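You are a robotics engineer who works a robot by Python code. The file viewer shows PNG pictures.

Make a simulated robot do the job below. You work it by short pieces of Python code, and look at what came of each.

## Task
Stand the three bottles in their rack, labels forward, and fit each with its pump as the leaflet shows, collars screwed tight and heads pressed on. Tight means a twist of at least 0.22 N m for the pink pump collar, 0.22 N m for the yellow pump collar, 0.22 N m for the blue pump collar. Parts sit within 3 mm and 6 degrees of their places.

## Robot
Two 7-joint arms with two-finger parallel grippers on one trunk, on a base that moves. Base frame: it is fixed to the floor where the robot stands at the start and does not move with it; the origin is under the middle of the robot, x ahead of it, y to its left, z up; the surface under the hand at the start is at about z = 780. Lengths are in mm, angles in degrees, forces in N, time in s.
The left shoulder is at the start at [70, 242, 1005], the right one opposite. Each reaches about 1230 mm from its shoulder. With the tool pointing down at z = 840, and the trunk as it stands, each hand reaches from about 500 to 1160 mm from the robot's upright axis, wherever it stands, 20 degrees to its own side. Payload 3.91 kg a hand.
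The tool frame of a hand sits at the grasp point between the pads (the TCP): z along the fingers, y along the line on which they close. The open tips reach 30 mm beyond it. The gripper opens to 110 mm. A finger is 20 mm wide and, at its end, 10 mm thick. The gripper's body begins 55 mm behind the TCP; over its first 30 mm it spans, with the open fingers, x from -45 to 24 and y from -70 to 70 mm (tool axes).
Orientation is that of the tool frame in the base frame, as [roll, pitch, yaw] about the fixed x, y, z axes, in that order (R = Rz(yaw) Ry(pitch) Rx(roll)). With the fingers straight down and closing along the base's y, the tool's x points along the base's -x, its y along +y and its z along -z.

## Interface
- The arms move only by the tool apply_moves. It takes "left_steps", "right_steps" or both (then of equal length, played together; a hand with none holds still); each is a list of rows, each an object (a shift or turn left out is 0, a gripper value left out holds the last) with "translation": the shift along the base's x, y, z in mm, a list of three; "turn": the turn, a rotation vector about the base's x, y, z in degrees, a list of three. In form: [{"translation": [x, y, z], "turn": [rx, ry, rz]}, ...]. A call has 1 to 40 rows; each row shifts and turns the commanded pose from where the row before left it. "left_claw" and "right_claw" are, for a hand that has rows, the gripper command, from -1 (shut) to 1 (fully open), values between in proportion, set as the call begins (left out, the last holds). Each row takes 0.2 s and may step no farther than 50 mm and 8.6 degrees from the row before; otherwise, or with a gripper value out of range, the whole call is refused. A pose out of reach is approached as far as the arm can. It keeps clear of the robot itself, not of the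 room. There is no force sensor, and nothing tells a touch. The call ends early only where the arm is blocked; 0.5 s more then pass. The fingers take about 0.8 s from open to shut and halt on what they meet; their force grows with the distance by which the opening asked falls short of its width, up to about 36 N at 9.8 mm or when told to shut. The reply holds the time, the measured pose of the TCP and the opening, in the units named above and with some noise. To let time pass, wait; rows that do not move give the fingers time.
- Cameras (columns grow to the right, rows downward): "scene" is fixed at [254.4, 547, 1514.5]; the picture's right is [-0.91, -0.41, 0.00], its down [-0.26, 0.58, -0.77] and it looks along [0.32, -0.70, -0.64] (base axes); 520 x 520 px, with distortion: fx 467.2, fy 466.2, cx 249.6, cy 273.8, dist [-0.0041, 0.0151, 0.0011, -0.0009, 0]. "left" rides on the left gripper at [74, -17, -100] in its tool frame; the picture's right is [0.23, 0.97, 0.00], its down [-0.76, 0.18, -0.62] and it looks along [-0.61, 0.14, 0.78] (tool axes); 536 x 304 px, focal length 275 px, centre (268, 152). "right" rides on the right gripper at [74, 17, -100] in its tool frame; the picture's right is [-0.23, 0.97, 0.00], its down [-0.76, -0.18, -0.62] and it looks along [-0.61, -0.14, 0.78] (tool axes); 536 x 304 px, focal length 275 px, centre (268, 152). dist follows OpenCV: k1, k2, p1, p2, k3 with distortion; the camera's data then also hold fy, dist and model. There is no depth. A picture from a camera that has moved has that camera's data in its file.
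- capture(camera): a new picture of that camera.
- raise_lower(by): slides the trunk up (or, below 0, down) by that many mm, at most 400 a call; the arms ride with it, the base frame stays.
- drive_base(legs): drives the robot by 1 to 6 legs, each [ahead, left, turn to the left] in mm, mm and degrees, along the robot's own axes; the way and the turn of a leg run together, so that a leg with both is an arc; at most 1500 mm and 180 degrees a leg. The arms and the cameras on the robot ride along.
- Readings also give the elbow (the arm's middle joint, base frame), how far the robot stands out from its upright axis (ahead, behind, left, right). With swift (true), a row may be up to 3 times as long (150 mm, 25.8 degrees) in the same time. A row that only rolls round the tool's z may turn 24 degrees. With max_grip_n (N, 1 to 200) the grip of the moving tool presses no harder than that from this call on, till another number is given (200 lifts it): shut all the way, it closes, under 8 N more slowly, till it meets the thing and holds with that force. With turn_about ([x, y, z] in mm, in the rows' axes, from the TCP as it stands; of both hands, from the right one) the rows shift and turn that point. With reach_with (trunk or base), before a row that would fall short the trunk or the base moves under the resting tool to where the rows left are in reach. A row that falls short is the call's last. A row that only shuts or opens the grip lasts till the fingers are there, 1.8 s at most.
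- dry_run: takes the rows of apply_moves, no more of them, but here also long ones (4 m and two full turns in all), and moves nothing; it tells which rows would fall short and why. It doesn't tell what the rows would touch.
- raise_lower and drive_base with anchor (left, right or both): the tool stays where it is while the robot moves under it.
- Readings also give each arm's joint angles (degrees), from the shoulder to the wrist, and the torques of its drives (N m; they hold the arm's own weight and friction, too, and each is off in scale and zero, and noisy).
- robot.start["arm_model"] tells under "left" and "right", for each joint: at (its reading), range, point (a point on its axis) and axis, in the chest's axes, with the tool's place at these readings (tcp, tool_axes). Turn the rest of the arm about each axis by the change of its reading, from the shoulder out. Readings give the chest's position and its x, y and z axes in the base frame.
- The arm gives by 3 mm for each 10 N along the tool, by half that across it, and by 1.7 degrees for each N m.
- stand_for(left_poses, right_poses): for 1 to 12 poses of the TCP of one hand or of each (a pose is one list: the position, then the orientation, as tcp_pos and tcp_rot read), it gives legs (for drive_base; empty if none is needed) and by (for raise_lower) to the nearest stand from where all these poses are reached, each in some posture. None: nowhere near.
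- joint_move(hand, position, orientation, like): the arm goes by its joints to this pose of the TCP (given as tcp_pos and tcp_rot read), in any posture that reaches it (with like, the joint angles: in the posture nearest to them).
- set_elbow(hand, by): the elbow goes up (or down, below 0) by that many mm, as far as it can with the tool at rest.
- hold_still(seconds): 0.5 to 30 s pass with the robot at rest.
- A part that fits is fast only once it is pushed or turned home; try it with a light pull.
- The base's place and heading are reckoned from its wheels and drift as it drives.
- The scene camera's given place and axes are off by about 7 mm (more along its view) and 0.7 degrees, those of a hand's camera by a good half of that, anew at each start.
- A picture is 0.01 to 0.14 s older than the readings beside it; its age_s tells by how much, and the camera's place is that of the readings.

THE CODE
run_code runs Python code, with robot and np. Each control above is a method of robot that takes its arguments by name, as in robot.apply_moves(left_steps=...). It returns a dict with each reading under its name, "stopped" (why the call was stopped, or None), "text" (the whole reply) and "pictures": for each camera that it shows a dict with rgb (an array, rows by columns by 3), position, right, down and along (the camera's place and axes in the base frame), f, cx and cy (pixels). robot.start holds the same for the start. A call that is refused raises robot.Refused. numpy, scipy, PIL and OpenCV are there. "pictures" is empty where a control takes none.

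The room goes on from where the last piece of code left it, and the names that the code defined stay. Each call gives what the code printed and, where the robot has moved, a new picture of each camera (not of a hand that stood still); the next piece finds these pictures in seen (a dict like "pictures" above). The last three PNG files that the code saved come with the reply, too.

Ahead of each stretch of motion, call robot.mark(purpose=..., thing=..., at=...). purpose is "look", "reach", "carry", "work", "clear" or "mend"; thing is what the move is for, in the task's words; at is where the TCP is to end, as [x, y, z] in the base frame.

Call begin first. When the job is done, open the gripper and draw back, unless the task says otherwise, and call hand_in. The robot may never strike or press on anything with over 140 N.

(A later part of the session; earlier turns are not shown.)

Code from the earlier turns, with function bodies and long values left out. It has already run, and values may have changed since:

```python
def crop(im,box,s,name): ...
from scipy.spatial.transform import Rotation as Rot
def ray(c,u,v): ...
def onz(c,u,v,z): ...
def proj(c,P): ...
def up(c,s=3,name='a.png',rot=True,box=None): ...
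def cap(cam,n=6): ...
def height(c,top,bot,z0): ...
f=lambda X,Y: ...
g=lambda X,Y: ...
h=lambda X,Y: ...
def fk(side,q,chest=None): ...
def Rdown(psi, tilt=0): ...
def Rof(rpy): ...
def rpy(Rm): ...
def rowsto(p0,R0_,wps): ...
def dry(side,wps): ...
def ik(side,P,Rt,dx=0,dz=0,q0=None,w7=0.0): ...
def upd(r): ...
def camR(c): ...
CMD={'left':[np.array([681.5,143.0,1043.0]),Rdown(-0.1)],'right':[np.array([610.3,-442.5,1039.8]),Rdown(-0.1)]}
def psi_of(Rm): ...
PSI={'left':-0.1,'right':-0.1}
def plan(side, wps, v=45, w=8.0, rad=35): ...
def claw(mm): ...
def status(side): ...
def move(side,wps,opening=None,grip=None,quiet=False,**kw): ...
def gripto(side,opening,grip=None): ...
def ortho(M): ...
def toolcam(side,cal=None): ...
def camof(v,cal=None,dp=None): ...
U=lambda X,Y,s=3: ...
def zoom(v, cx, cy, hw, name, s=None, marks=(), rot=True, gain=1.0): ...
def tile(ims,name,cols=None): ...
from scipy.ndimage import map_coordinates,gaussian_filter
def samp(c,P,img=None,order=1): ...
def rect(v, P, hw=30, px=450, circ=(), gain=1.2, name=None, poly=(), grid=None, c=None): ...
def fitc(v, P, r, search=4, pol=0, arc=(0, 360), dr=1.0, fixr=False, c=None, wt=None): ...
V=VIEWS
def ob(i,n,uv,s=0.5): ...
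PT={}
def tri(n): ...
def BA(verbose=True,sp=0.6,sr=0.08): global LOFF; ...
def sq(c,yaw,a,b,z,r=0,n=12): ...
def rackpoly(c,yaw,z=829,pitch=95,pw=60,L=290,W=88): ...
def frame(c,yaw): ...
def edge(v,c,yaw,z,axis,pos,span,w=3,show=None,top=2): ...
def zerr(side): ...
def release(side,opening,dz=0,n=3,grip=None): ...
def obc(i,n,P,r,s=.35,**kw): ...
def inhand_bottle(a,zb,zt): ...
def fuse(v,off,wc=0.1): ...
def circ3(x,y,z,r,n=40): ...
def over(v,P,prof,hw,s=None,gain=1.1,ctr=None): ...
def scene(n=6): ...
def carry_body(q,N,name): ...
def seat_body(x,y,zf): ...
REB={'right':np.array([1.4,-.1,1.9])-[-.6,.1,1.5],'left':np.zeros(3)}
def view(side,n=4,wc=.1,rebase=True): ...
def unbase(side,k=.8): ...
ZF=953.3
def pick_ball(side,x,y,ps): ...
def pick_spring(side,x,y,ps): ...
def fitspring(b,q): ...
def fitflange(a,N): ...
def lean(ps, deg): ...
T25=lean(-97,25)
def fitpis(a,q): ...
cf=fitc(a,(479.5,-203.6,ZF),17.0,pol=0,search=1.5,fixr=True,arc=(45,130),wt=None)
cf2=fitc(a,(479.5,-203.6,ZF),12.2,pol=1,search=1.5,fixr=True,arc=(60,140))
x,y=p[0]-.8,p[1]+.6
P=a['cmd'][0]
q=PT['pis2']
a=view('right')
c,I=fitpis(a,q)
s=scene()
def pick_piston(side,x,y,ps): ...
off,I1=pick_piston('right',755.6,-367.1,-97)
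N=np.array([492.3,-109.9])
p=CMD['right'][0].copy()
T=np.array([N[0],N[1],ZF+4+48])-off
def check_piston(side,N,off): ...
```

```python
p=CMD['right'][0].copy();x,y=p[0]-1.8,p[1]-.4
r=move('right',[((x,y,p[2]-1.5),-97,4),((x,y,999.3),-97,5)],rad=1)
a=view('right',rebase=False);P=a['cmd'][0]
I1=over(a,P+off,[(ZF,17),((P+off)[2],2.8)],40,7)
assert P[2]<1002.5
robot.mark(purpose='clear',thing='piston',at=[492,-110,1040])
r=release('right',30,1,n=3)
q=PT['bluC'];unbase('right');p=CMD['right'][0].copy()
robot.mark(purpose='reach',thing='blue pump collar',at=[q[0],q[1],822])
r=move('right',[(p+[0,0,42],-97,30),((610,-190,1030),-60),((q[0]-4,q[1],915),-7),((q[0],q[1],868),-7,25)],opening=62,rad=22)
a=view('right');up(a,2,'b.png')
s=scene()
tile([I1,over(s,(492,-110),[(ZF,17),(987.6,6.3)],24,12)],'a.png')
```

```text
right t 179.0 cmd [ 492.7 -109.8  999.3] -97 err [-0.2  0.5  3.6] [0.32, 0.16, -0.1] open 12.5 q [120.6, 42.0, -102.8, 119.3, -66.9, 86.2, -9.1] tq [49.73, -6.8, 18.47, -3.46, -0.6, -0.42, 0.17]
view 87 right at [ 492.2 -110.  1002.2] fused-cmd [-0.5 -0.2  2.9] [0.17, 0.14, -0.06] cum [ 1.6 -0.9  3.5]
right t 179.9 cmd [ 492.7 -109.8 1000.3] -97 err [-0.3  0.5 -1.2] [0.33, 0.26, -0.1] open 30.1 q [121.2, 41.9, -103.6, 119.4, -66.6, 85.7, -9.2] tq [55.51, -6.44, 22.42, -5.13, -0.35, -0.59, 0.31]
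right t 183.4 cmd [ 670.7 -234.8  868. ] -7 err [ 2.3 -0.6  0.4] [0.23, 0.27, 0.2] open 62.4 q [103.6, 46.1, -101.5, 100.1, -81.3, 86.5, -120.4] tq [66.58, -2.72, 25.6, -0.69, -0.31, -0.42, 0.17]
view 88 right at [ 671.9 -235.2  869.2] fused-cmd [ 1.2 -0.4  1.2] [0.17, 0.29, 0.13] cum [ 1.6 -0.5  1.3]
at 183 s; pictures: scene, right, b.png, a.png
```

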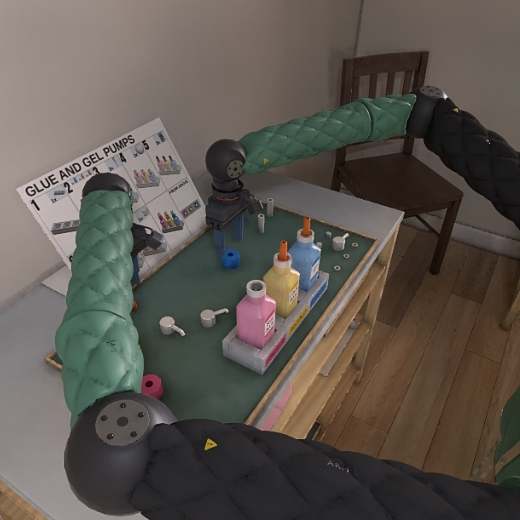

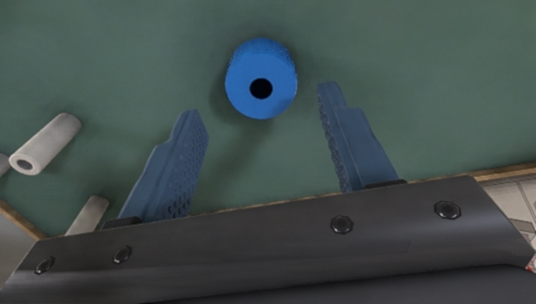

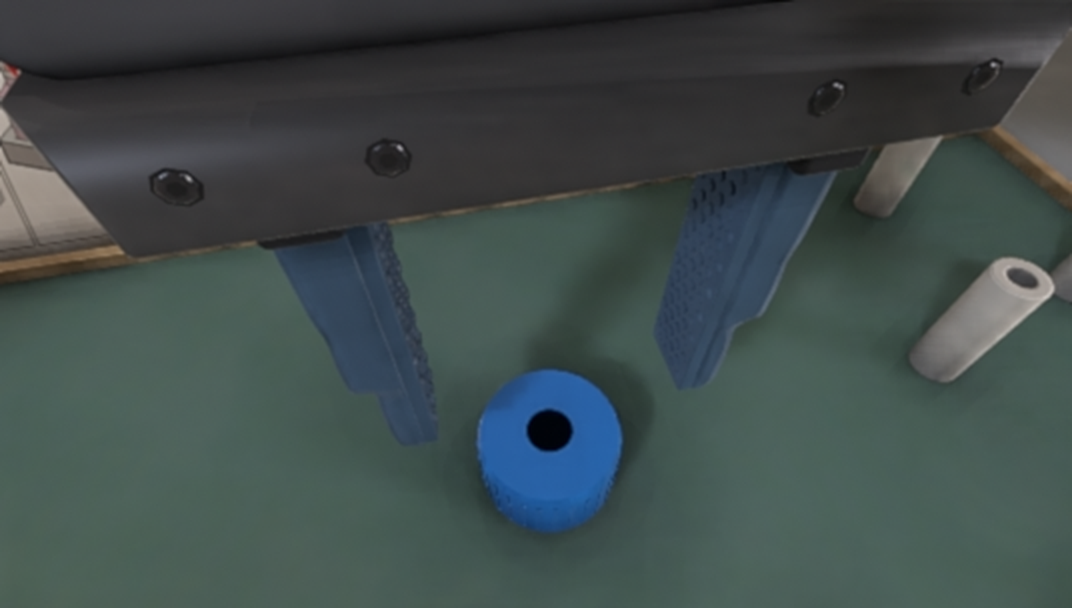

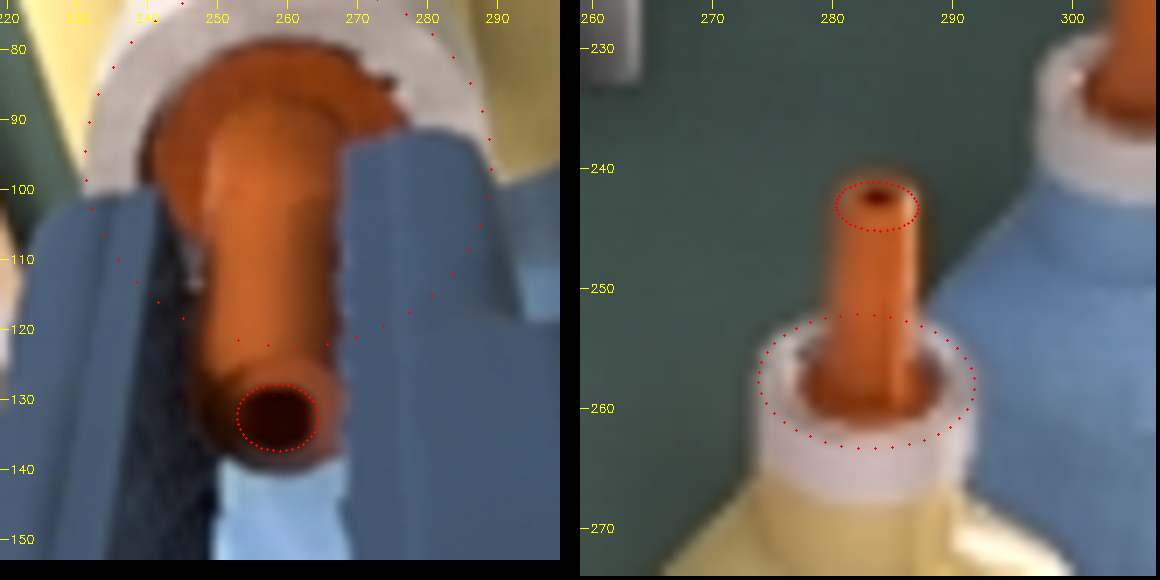

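```python
a=view('left');c,I=fitpis(a,PT['pis1'])
robot.mark(purpose='reach',thing='piston',at=[c[0],c[1],848])
off,I1=pick_piston('left',c[0]-.4*REB['left'][0],c[1]-.4*REB['left'][1],-7) if False else pick_piston('left',c[0]+.4*REB['left'][0],c[1]+.4*REB['left'][1],-7)
N=np.array([504.4,-14.8]);unbase('left');p=CMD['left'][0].copy()
T=np.array([N[0],N[1],ZF+4+48])-off
robot.mark(purpose='carry',thing='piston',at=(T-[0,0,18]).tolist())
r=move('left',[((p[0]-2,p[1],910),-7,35),((640,-10,1035),-7),(T+[10,0,18],-7,40),(T,-7,15)],rad=25)
tile([I1,check_piston('left',N,off)],'a.png')
```

```text
view 90 left at [793.5  -6.1 876.6] fused-cmd [-0.3 -0.2  0.6] [0.09, 0.26, -0.15] cum [-1.3 -0.6 -1.3]
piston top (array([795.7,  -4. , 835.6]), 2.74, 5.9)
left t 184.5 cmd [795.1  -4.3 848. ] -7 err [0.7 1.8 1.5] [0.14, 0.29, -0.2] open 30.8 q [95.2, 18.9, -93.4, 73.0, 94.9, -89.6, 47.0] tq [64.67, 1.95, 10.44, -2.07, 0.23, 0.18, -0.44]
left t 186.2 cmd [795.1  -4.3 848. ] -7 err [ 0.4 -0.6  2.5] [0.41, 0.05, -0.1] open 12.1 q [95.2, 18.8, -93.4, 73.2, 94.5, -89.5, 47.2] tq [64.89, 1.99, 10.05, -1.39, 0.29, 0.17, -0.41]
view 91 left at [794.9  -5.  849.7] fused-cmd [-0.3 -0.7  1.7] [0.26, 0.08, -0.08] cum [-1.6 -1.3  0.4]
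piston top (array([798.2,  -6.3, 835.6]), 2.01, 2.4)
top rel TCP [  3.4  -1.3 -14.1]
left t 189.0 cmd [ 501.   -13.5 1019.4] -7 err [-1.2  1.  -0.9] [0.41, 0.05, -0.1] open 12.0 q [107.4, 29.8, -85.8, 112.7, 108.3, -96.0, 77.4] tq [49.68, 0.37, 10.46, -4.41, 0.43, 0.04, -0.41]
view 92 left at [ 500.1  -13.6 1019. ] fused-cmd [-0.9 -0.1 -0.3] [0.27, 0.03, -0.05] cum [-1.2 -0.4 -0.3]
top (array([ 501.8,  -14.4, 1005. ]), 3.62, 2.9)
base (array([505.3, -12.6, 957. ]), 10.8, 4.5)
flange inner (array([505.4, -16.6, 953.3]), 12.2, 2.1) lower edge (array([504.9, -14.8, 941.3]), 17.0, 4.1)
at 189 s; pictures: scene, left, a.png
```

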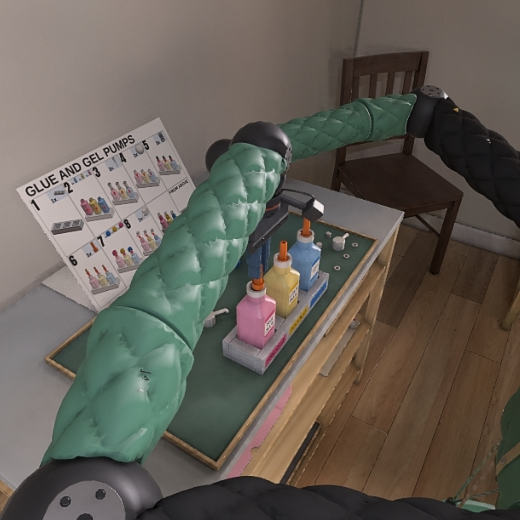

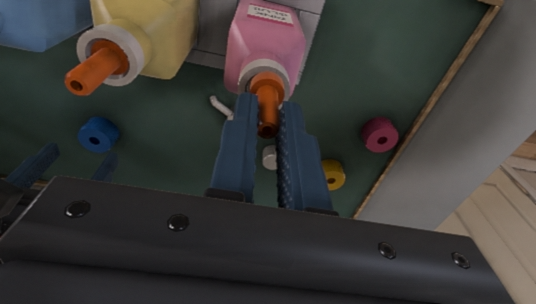

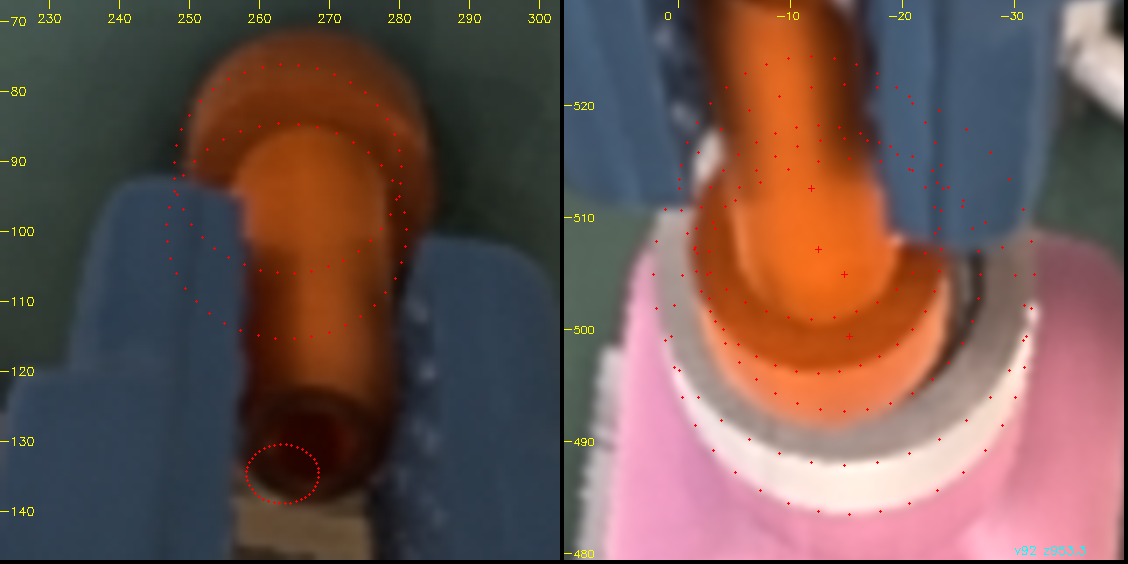

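```python
a=V[-1];P=a['cmd'][0];zb=P[2]-(849.7-787.6)
cb=fitc(a,(P[0]+.3,P[1]+.2,zb),10.8,pol=0,search=1.5,fixr=True,arc=(110,250));print(cb)
cb2=fitc(a,(P[0]+.3,P[1]+.2,zb+10),10.8,pol=0,search=1.5,fixr=True,arc=(120,240));print(cb2)
cf=fitc(a,(504.9,-14.8,ZF),17,pol=1,search=1.5,fixr=True,arc=(120,230));print(cf)
rect(a,(503,-14,ZF),22,600,circ=[(*cf[0][:2],17),(*cb[0][:2],10.8,zb),(*cb[0][:2],10.8,zb+10),(*cb[0][:2],2.8,zb+48)],gain=1.6,name='a.png');
```

```text
(array([500.8, -13.3, 956.9]), 10.8, 3.7)
(array([501.1, -13.3, 966.9]), 10.8, 4.5)
(array([505.1, -14.8, 953.3]), 17.0, 7.9)
at 189 s; pictures: a.png
```

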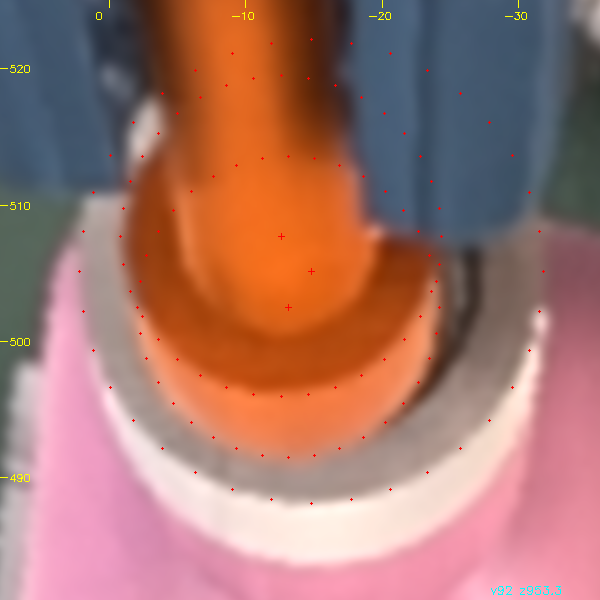

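```python
p=CMD['left'][0].copy();x,y=p[0]+3.3,p[1]-1.5
r=move('left',[((x,y,p[2]-1),-7,3),((x,y,1002.3),-7,5)],rad=1)
a=view('left',rebase=False);P=a['cmd'][0]
I1=over(a,P,[(ZF,17),(P[2]-14.1,2.8)],40,7,gain=1.6)
tile([I1],'a.png')
assert P[2]<1005.5
robot.mark(purpose='clear',thing='piston',at=[504,-15,1045])
r=release('left',30,1,n=3)
q=PT['pinkC'];unbase('left');p=CMD['left'][0].copy()
robot.mark(purpose='reach',thing='pink pump collar',at=[q[0],q[1],821])
r=move('left',[(p+[0,0,42],-7,30),((600,110,1030),-7),((q[0]-2,q[1]-2,915),-7),((q[0],q[1],868),-7,25)],opening=62,rad=22)
a=view('left')
s=scene()
zoom(s,280,280,65,'b.png');
```

```text
left t 190.6 cmd [ 503.4  -15.1 1002.3] -7 err [-0.   1.4  2.8] [0.41, 0.05, -0.1] open 12.0 q [106.3, 29.7, -86.4, 112.7, 107.0, -95.3, 77.2] tq [49.66, 0.63, 10.27, -3.81, 0.29, 0.11, -0.41]
view 93 left at [ 504.1  -14.3 1004.2] fused-cmd [0.7 0.8 1.9] [0.27, 0.04, -0.09] cum [-0.5  0.5  1.6]
left t 191.5 cmd [ 503.4  -15.1 1003.3] -7 err [0.1 2.2 1.2] [0.41, 0.05, -0.1] open 30.5 q [106.3, 29.8, -86.4, 112.7, 107.1, -95.4, 77.2] tq [50.01, 0.36, 10.27, -4.07, 0.33, 0.06, -0.45]
left t 194.7 cmd [631.9 160.8 868. ] -7 err [-0.5 -0.8 -1.6] [-0.0, 0.0, -0.1] open 62.1 q [96.2, 43.4, -91.7, 105.7, 94.4, -90.9, 55.3] tq [51.32, 0.49, 11.34, -1.78, 0.24, 0.04, -0.37]
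view 94 left at [631.7 159.9 867.2] fused-cmd [-0.2 -0.9 -0.8] [-0.0, -0.0, -0.09] cum [-0.4 -0.9 -0.9]
at 195 s; pictures: scene, left, a.png, b.png
```

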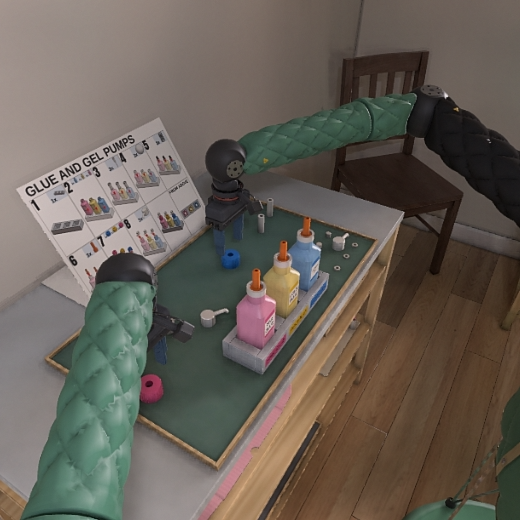

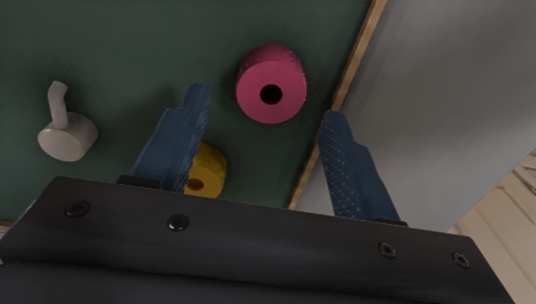

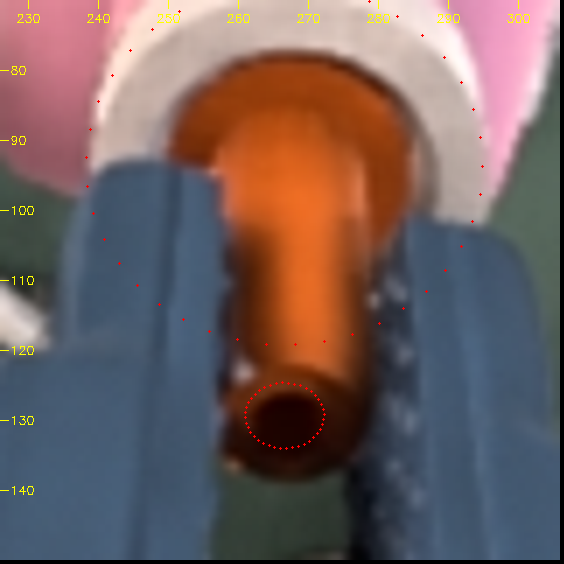

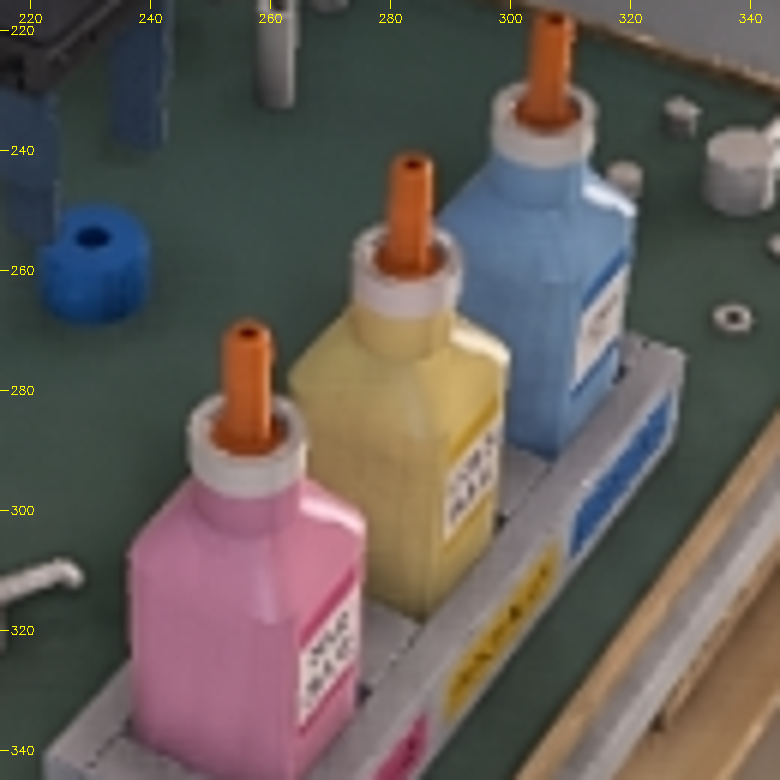

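```python
ZC=812.6
def fitcollar(a,q,z=ZC,search=3):
    c=fitc(a,(q[0],q[1],z),6.7,pol=1,search=search,dr=.4);ps=psi_of(a['cmd'][1])
    c2=fitc(a,c[0],21.2,pol=0,search=1.5,dr=.5,arc=(ps-80,ps+80));print('collar hole',c,'rim',c2)
    return c[0],over(a,c[0],[(z,6.7),(z,21.2),(z-25,21.2)],60,5,gain=1.2 if a['side']=='right' else 1.7)
a=view('right');c,I0=fitcollar(a,PT['bluC'])
robot.mark(purpose='reach',thing='blue pump collar',at=[c[0],c[1],821])
k=.4*REB['right']
r=move('right',[((c[0]+k[0],c[1]+k[1],835),-7,20),((c[0]+k[0],c[1]+k[1],821),-7,10)],rad=2)
r=gripto('right',0,grip=15)
a0=view('right');P0=a0['cmd'][0];c0,I1=fitcollar(a0,P0);offT=a0['cmd'][1].T@(c0-P0);print('in tool',offT)
N=np.array([479.8,-203.8]);unbase('right');p=CMD['right'][0].copy()
ps=48;T=np.array([N[0],N[1],989.5+25+5])-Rdown(ps)@offT
robot.mark(purpose='carry',thing='blue pump collar',at=[N[0],N[1],967])
r=move('right',[((p[0]-2,p[1],900),-7,35),((590,-220,1040),20),(T+[10,-2,16],ps,40),(T,ps,15)],rad=25)
a=view('right');up(a,2,'b.png');s=scene();P=a['cmd'][0]
tile([I0,I1,over(s,P,[(P[2]-offT[2],21.2),(P[2]-offT[2]-25,21.2),(989.5,5)],30,10)],'a.png')
```

```text
view 96 right at [ 672.1 -234.5  869.1] fused-cmd [ 0.2  0.7 -0.1] [0.12, 0.27, 0.08] cum [1.8 0.2 1.2]
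collar hole (array([ 670.9, -234.1,  812.6]), 6.78, 10.1) rim (array([ 670.7, -234.1,  812.6]), 21.34, 4.4)
right t 196.0 cmd [ 671.6 -234.1  821. ] -7 err [-0.6 -1.8  0.7] [0.14, 0.29, 0.1] open 62.4 q [100.2, 46.3, -102.4, 100.4, -84.1, 83.6, -120.1] tq [66.45, -1.48, 24.64, 1.34, -0.41, -0.47, 0.17]
right t 197.4 cmd [ 671.6 -234.1  821. ] -7 err [-0.3 -2.   0.8] [0.11, 0.09, -0.1] open 42.3 q [100.2, 46.3, -102.4, 100.5, -84.4, 83.5, -120.0] tq [65.34, -2.4, 26.11, 0.0, -0.29, -0.48, 0.19]
view 97 right at [ 671.7 -235.8  821.9] fused-cmd [ 0.1 -1.8  0.9] [0.07, 0.1, -0.02] cum [ 1.9 -1.6  2.2]
collar hole (array([ 672. , -236.4,  812.6]), 7.03, 8.1) rim (array([ 672. , -236.5,  812.6]), 21.17, 2.8)
in tool [-0.4 -0.6  9.3]
right t 200.2 cmd [ 479.1 -203.7 1028.8] 48 err [1.2 0.9 0.4] [0.13, 0.15, -0.0] open 42.2 q [112.6, 53.0, -90.1, 121.2, -69.2, 97.9, -158.4] tq [52.51, -8.21, 22.4, -3.21, -0.26, -0.41, 0.09]
view 98 right at [ 479.5 -203.8 1029.2] fused-cmd [ 0.4 -0.1  0.3] [0.08, 0.2, 0.01] cum [ 0.8 -0.4  0.8]
at 200 s; pictures: scene, right, b.png, a.png
```

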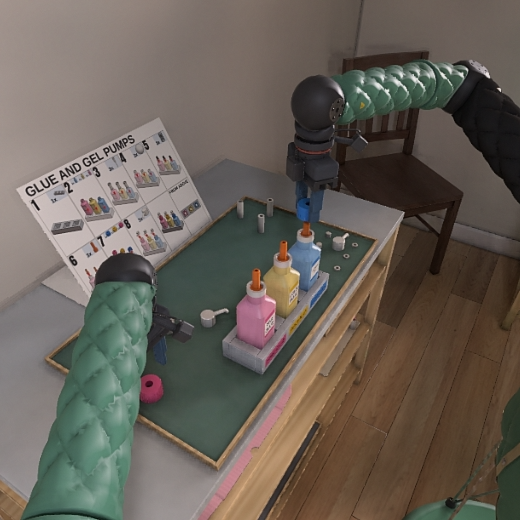

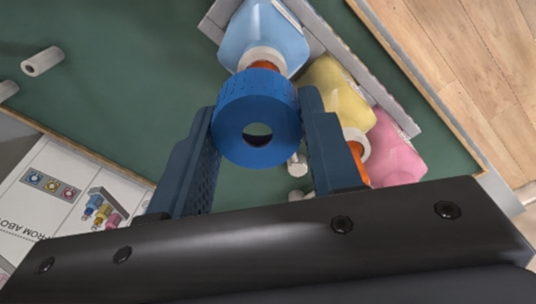

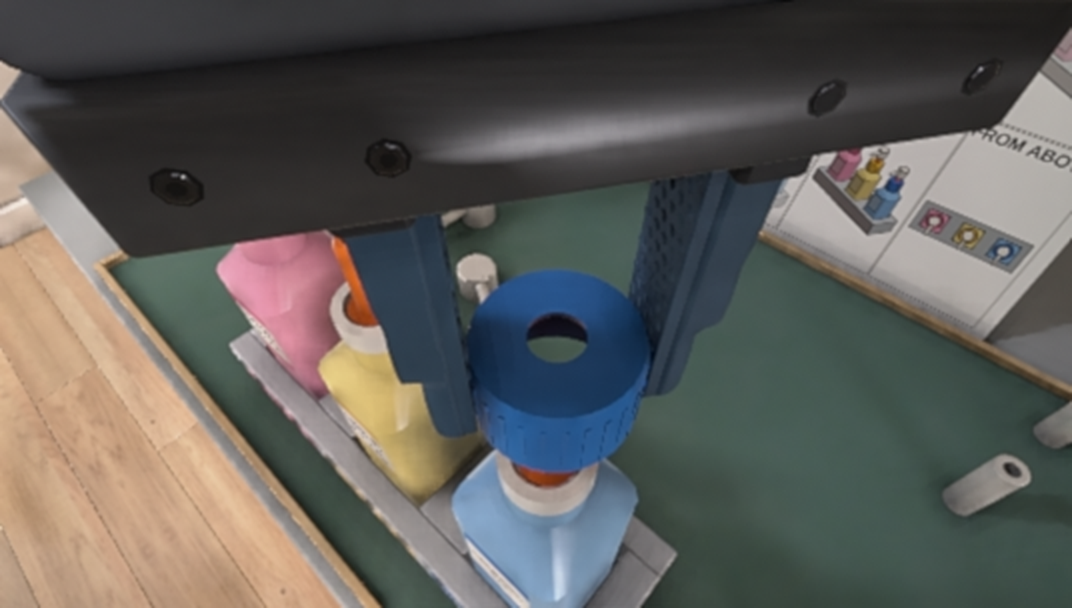

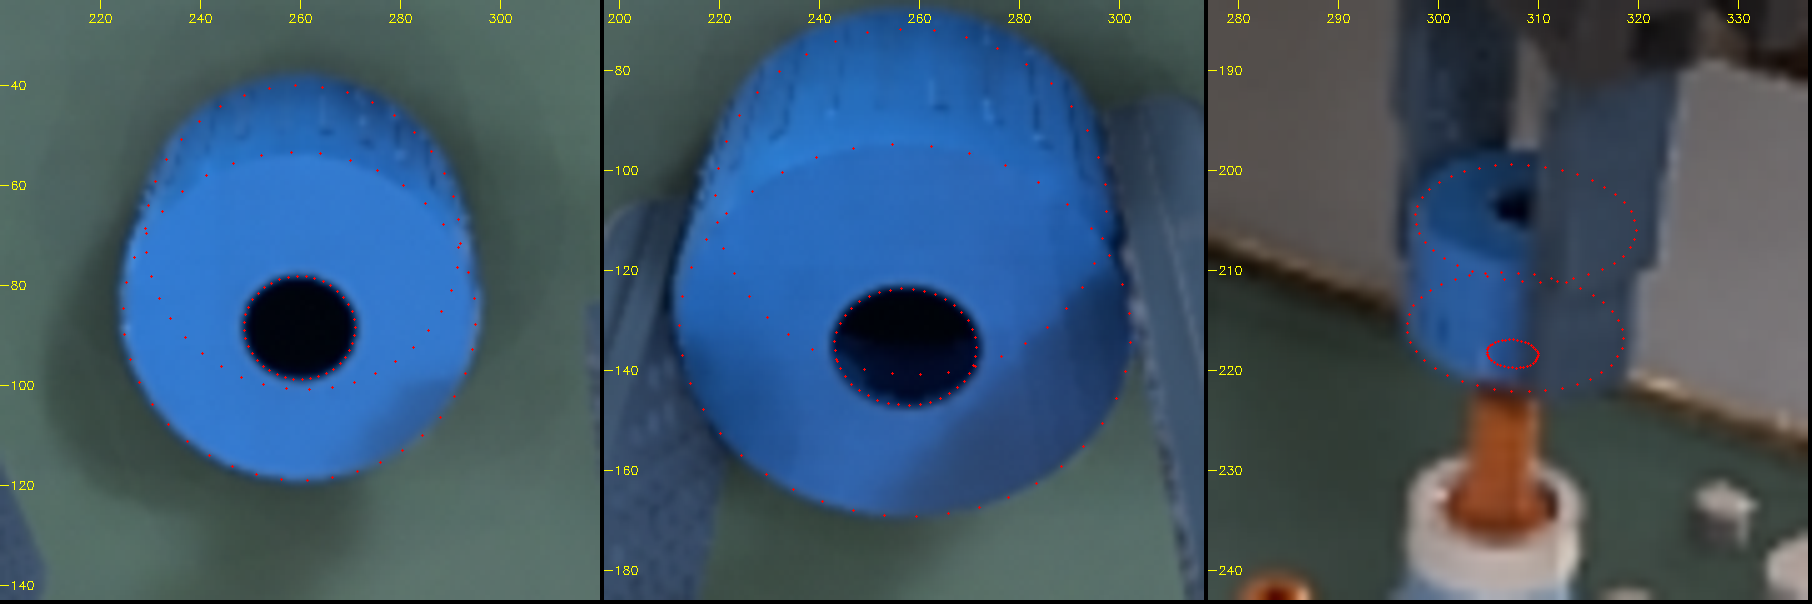

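```python
c,c2=fitflange(a,N);P=a['cmd'][0]
ch,_=fitcollar(a,P,z=P[2]-offT[2],search=2)
cf=fitc(a,(N[0],N[1],ZF),17,pol=0,search=2,fixr=True,arc=(228-60,228+60));print(cf)
rect(a,(N[0],N[1],ZF),25,600,circ=[(*c2[:2],17),(*c2[:2],12.2),(*c2[:2],17,ZF-12)],name='a.png',gain=1.1)
SCN=camof(s);print('stem tips from scene',[onz(SCN,*uv,989.5) for uv in((215+247/6,215+332/6),(215+413/6,215+164/6),(215+554/6,215+19/6))])
```

```text
flange inner (array([ 479.1, -202.6,  953.3]), 12.2, 9.5) lower edge (array([ 479. , -202.6,  941.3]), 17.0, 5.3)
collar hole (array([ 480.5, -203.5, 1019.8]), 6.64, 3.5) rim (array([ 480.2, -203.7, 1019.8]), 21.02, 3.0)
(array([ 479.3, -203.1,  953.3]), 17.0, 2.9)
stem tips from scene [array([504.7, -15.3, 989.5]), array([ 492.1, -110.2,  989.5]), array([ 480.1, -204.5,  989.5])]
at 200 s; pictures: a.png
```

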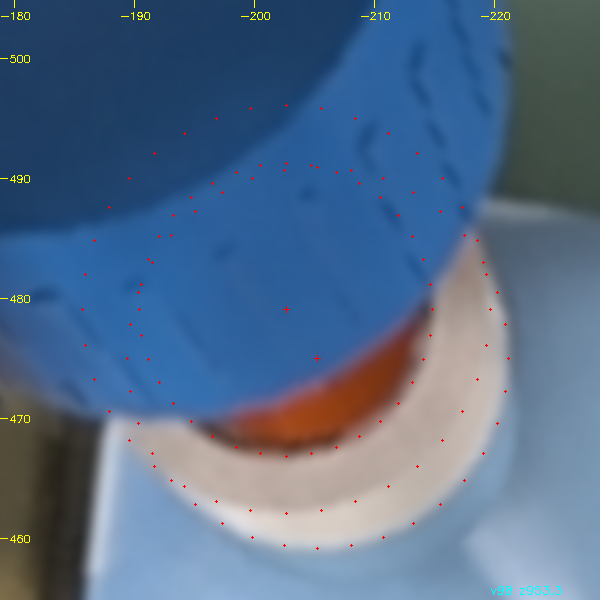

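```python
p=CMD['right'][0].copy();x,y=p[0]-.9,p[1]+.7
r=move('right',[((x,y,1004),48,8)])
a=view('right');P=a['cmd'][0]
c2=fitc(a,(479.1,-202.7,ZF-12),17.0,pol=0,arc=(228-50,228+50),fixr=True,search=2.5);print(c2)
tile([rect(a,(P[0],P[1],989.5),14,560,circ=[(*(P+a['cmd'][1]@offT)[:2],2.8),(*(P+a['cmd'][1]@offT)[:2],6.7,P[2]-offT[2])],gain=2.2),over(a,P,[(P[2]-offT[2],21.2)],70,4)],'a.png')
```

```text
right t 201.5 cmd [ 478.6 -203.1 1004. ] 48 err [ 0.8  0.8 -0.1] [0.13, 0.15, -0.0] open 42.2 q [111.4, 53.4, -91.5, 122.6, -71.0, 96.0, -158.0] tq [51.77, -6.63, 22.83, -3.77, -0.55, -0.4, 0.11]
view 100 right at [ 478.9 -203.8 1003.8] fused-cmd [ 0.3 -0.8 -0.2] [0.09, 0.14, -0.03] cum [ 1.1 -1.1  0.6]
(array([ 479.7, -203.3,  941.3]), 17.0, 4.6)
at 202 s; pictures: scene, right, a.png
```

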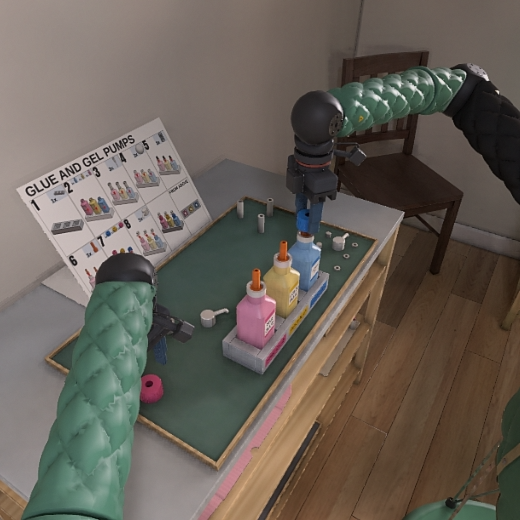

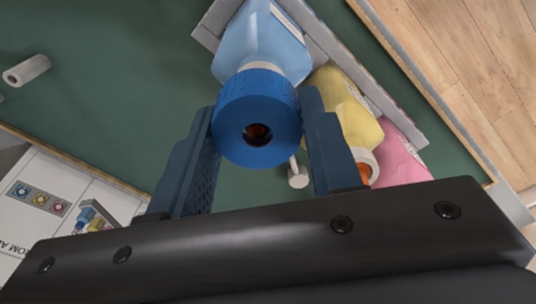

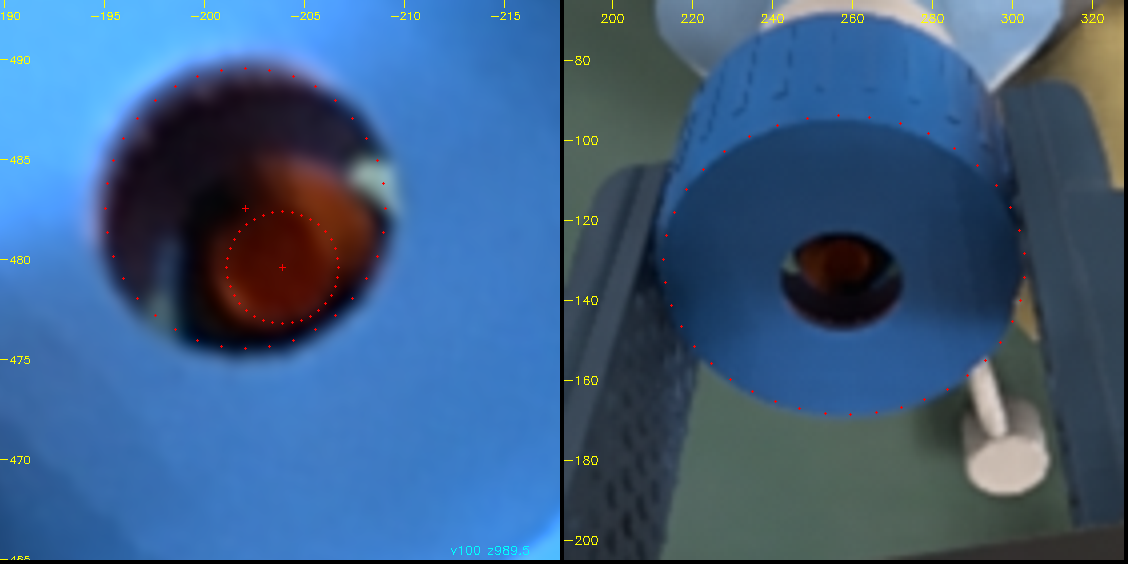

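```python
x,y=479.0,-203.5
r=move('right',[((x,y,979),48,6)])
if zerr('right')<2:
    r=move('right',[((x,y,970),48,4)])
a=view('right',rebase=False);P=a['cmd'][0]
def stemh(a,off):
    # height of the stem tip above the collar top, from where the tip's hole shows
    c=camof(a);P=a['cmd'][0]+a['cmd'][1]@off;return P
s=scene()
tile([over(a,P,[(P[2]-offT[2],21.2),(989.5,2.8)],70,4,ctr=P[2]-5),over(s,P,[(P[2]-offT[2],21.2),(P[2]-offT[2]-26,21.2),(989.5,5)],28,10)],'a.png')
```

```text
right t 203.2 cmd [ 479.  -203.5  979. ] 48 err [-1.1  0.9  4.6] [0.15, -0.13, -0.3] open 42.1 q [109.7, 53.7, -91.9, 123.5, -73.1, 94.9, -157.7] tq [43.18, -7.68, 15.27, -1.04, -0.17, -0.67, 0.1]
view 101 right at [ 477.8 -203.2  983.4] fused-cmd [-1.2  0.3  4.4] [0.08, -0.08, -0.18] cum [-0.2 -0.9  4.9]
at 203 s; pictures: scene, right, a.png
```

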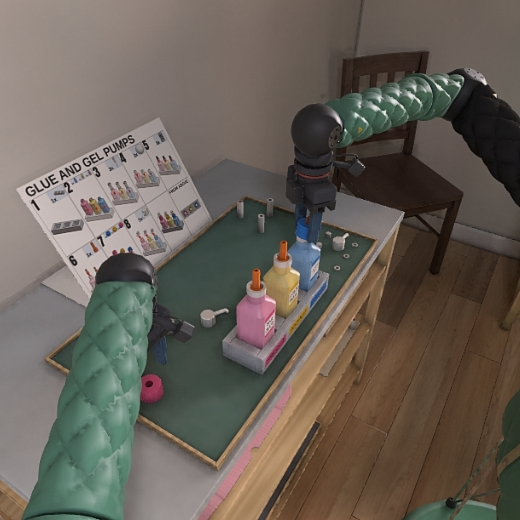

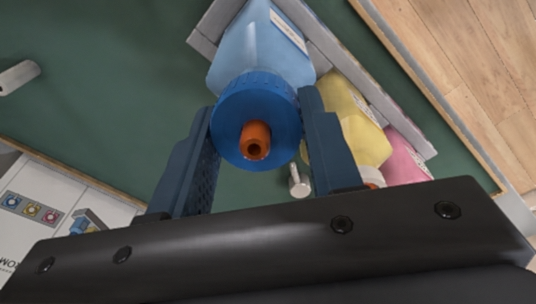

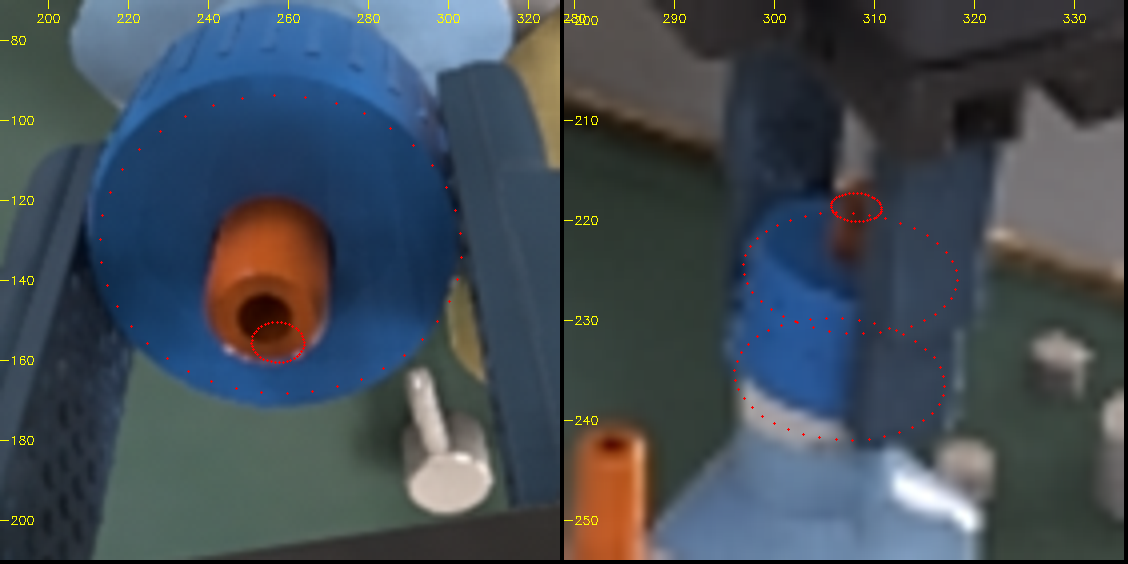

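```python
def fitring_tool(a,C0,r,th0=0,arcs=((0,360),),free=(0,1,2,3),span=(3,2,4,15),pol=0,n=4000):
    # ring in the tool frame: centre C, tilt th about tool y
    c=toolcam(a['side']);c['rgb']=gaussian_filter(a['rgb'],(.5,.5,0))
    an=np.radians(np.concatenate([np.arange(x,y,5.) for x,y in arcs]))
    def ring(p,dr=0):
        e=np.c_[np.cos(an),np.sin(an),0*an]@Rot.from_euler('y',p[3],degrees=True).as_matrix().T
        return p[:3]+(r+dr)*e
    def sc(p):
        d=samp(c,ring(p,.35))-samp(c,ring(p,-.35));g_=np.linalg.norm(d,axis=-1)
        return np.sqrt(g_+4).mean()
    rng=np.random.default_rng(0);p=np.r_[C0,th0].astype(float);best=sc(p);sp=np.array(span,float)*[i in free for i in range(4)]
    p0=p.copy()
    for k in range(n):
        q=p0+rng.uniform(-1,1,4)*sp if k<n//2 else p+rng.normal(0,1,4)*sp*.12*(1-(k-n//2)/(n//2))
        s_=sc(q)
        if s_>best: best,p=s_,q
    return p,round(best,2),proj(c,ring(p))
for v in(V[100],V[101]):
    p,sv,m=fitring_tool(v,[0,-.5,8],21.2,0 if v['id']==100 else 10,arcs=((-60,60),(120,240)));print(p,sv)
    I=zoom(v,257,120,65,None,s=5,marks=[m],gain=1.4)
    if v['id']==100: I0=I
tile([I0,I,zoom(V[102],307,228,20,None,s=16,gain=1.5)],'a.png')
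```

```text
[-0.5 -0.5  9.5 -0.5] 5.69
[ 1.9 -0.4  7.9 -9.6] 5.62
at 203 s; pictures: a.png
```

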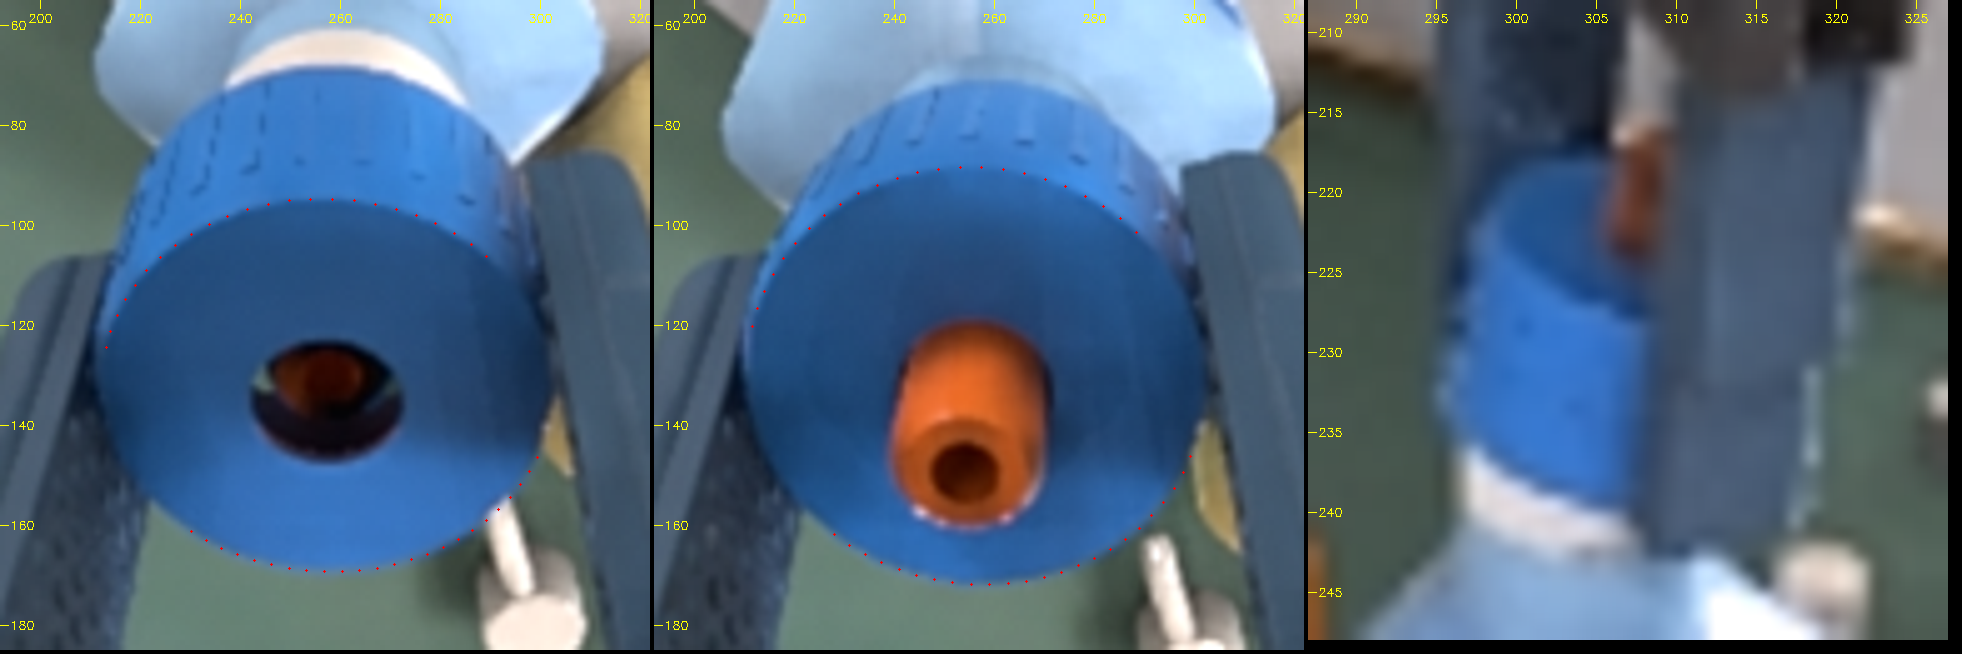

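```python
robot.mark(purpose='mend',thing='blue pump collar',at=[479,-203,984])
r=release('right',54,4.5,n=3)
a=view('right');s=scene();P=a['cmd'][0]
p,sv,m=fitring_tool(a,[0,0,16],21.2,0,arcs=((0,360),),span=(3,3,10,12),n=6000);print(p,sv,'top z',P[2]-p[2])
tile([zoom(a,257,115,65,None,s=5,marks=[m],gain=1.3),zoom(s,307,230,20,None,s=16,gain=1.5)],'a.png')
```

```text
right t 204.6 cmd [ 479.  -203.5  983.5] 48 err [-1.2  0.  -0.5] [0.15, -0.13, -0.3] open 54.3 q [109.6, 53.8, -91.8, 123.7, -73.1, 94.9, -157.6] tq [52.26, -5.05, 22.61, -1.97, -0.5, -0.29, 0.25]
view 103 right at [ 477.3 -204.3  982.7] fused-cmd [-1.7 -0.8 -0.8] [0.07, -0.04, -0.14] cum [-0.6 -2.  -0.2]
[-3.3 -1.5 18.1 -0.6] 5.35 top z 964.5691182750927
at 205 s; pictures: scene, right, a.png
```

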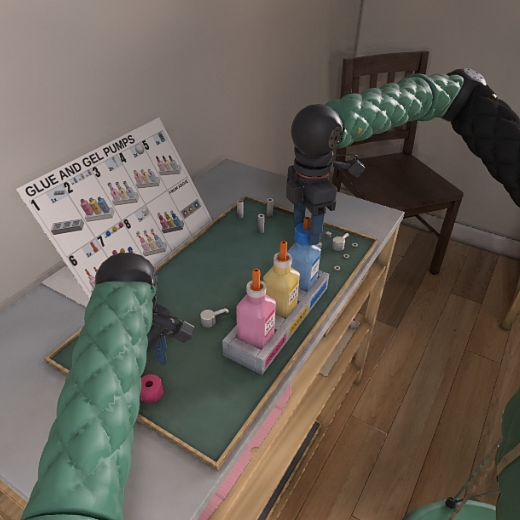

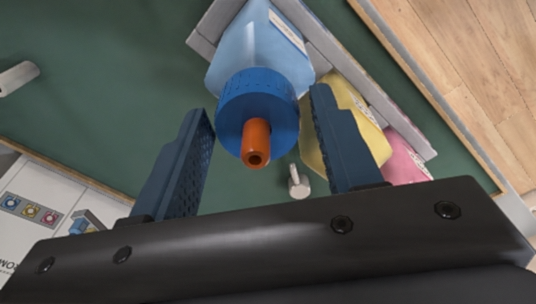

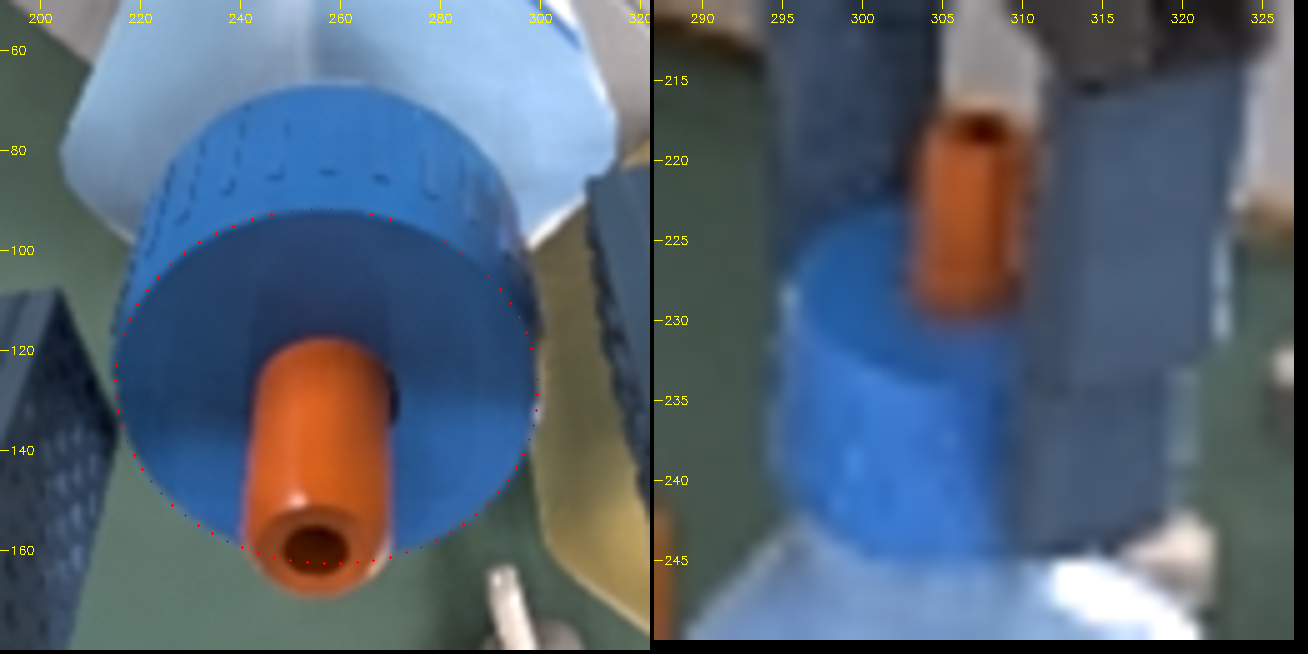

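```python
def stem_collar(a,N,zguess,zt=989.5,show=True):
    ps=psi_of(a['cmd'][1])
    t=fitc(a,(N[0],N[1],zt),2.75,pol=1,search=4,fixr=True)
    best=None
    for z in np.arange(zguess-5,zguess+5,.5):
        c=fitc(a,(t[0][0],t[0][1],z),21.2,pol=0,search=1.5,fixr=True,arc=(0,360))
        # distance along the look direction between collar centre and stem tip
        d=(c[0]-t[0])[:2]@[np.cos(np.radians(ps)),np.sin(np.radians(ps))]
        if c[2]>0 and(best is None or c[2]-abs(d)*.6>best[0]): best=(c[2]-abs(d)*.6,c[0],d,c[2])
    print('tip',t,'collar',best[1],round(best[2],2),best[3],'TCP',a['cmd'][0])
    return t[0],best[1],over(a,best[1],[(best[1][2],21.2),(zt,2.75)],65,4,gain=1.3 if a['side']=='right' else 1.8,ctr=best[1][2])
t,c,I=stem_collar(a,(479.5,-203.3),965);tile([I],'a.png')
```

```text
tip (array([ 479.5, -204. ,  989.5]), 2.75, 6.4) collar [ 479.5 -204.   967.5] 0.01 2.9 TCP [ 477.3 -204.3  982.7]
at 205 s; pictures: a.png
```

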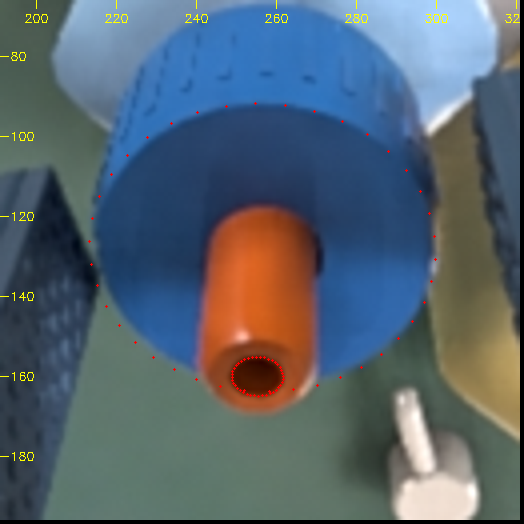

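```python
def roll(side,deg,dz=0,step=14,opening=None,grip=None):
    n=int(np.ceil(abs(deg)/step))+1;w=np.ones(n);w[0]=w[-1]=.5;w=w/w.sum()
    rows=([{'translation':[0,0,dz],'turn':[0,0,0]}] if dz else [])+[{'translation':[0,0,0],'turn':[0,0,float(deg*k)]} for k in w]
    kw={side+'_steps':rows}
    if opening is not None: kw[side+'_claw']=claw(opening)
    if grip is not None: kw['max_grip_n']=grip
    r=upd(robot.apply_moves(**kw))
    PSI[side]+=deg;CMD[side]=[CMD[side][0]+[0,0,dz],Rdown(PSI[side])]
    if r['stopped']: print('STOPPED',r['stopped'],r['text']); raise RuntimeError('stopped')
    status(side);return r
robot.mark(purpose='work',thing='blue pump collar',at=[480,-203.6,966])
r=move('right',[((479.4,-204.0,974),48,6)])
r=gripto('right',0,grip=15)
a=view('right',rebase=False)
p,sv,m=fitring_tool(a,[0,0,9.5],21.1,0,arcs=((-60,60),(120,240)),span=(2,2,4,6),n=3000);print(p,sv)
I0=zoom(a,257,125,65,None,s=5,marks=[m],gain=1.3)
r=roll('right',-120,dz=-2.5)
a=view('right',rebase=False)
p,sv,m=fitring_tool(a,[0,0,9.5],21.1,0,arcs=((-60,60),(120,240)),span=(2,2,4,6),n=3000);print(p,sv)
tile([I0,zoom(a,257,125,65,None,s=5,marks=[m],gain=1.3)],'a.png')
```

```text
right t 205.6 cmd [ 479.4 -204.   974. ] 48 err [1.5 1.3 0.1] [0.15, -0.13, -0.3] open 54.3 q [108.9, 53.8, -92.0, 123.7, -73.8, 94.5, -157.6] tq [52.66, -5.37, 22.77, -2.59, -0.4, -0.53, 0.12]
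right t 206.8 cmd [ 479.4 -204.   974. ] 48 err [1.7 1.8 0.5] [0.35, 0.09, 0.0] open 42.6 q [108.9, 53.7, -91.9, 123.6, -73.6, 94.6, -157.7] tq [53.64, -5.05, 22.61, -3.07, -0.47, -0.54, 0.18]
view 105 right at [ 480.3 -203.2  974.4] fused-cmd [0.9 0.8 0.4] [0.16, 0.1, -0.03] cum [ 0.3 -1.2  0.2]
[-1.2 -0.4  9.9 -0.1] 5.5
right t 209.5 cmd [ 479.4 -204.   971.5] -72 err [ 2.1 -0.3  2.3] [-0.22, 0.35, 0.1] open 42.6 q [117.6, 52.9, -102.1, 123.4, -71.1, 89.7, -39.6] tq [49.66, -9.17, 19.54, -2.6, -0.42, -0.85, 0.22]
view 106 right at [ 480.5 -203.7  973.6] fused-cmd [1.1 0.3 2.1] [-0.19, 0.3, 0.08] cum [ 0.5 -1.7  1.8]
[-0.9 -0.5  9.7 -0.1] 4.95
at 209 s; pictures: scene, right, a.png
```

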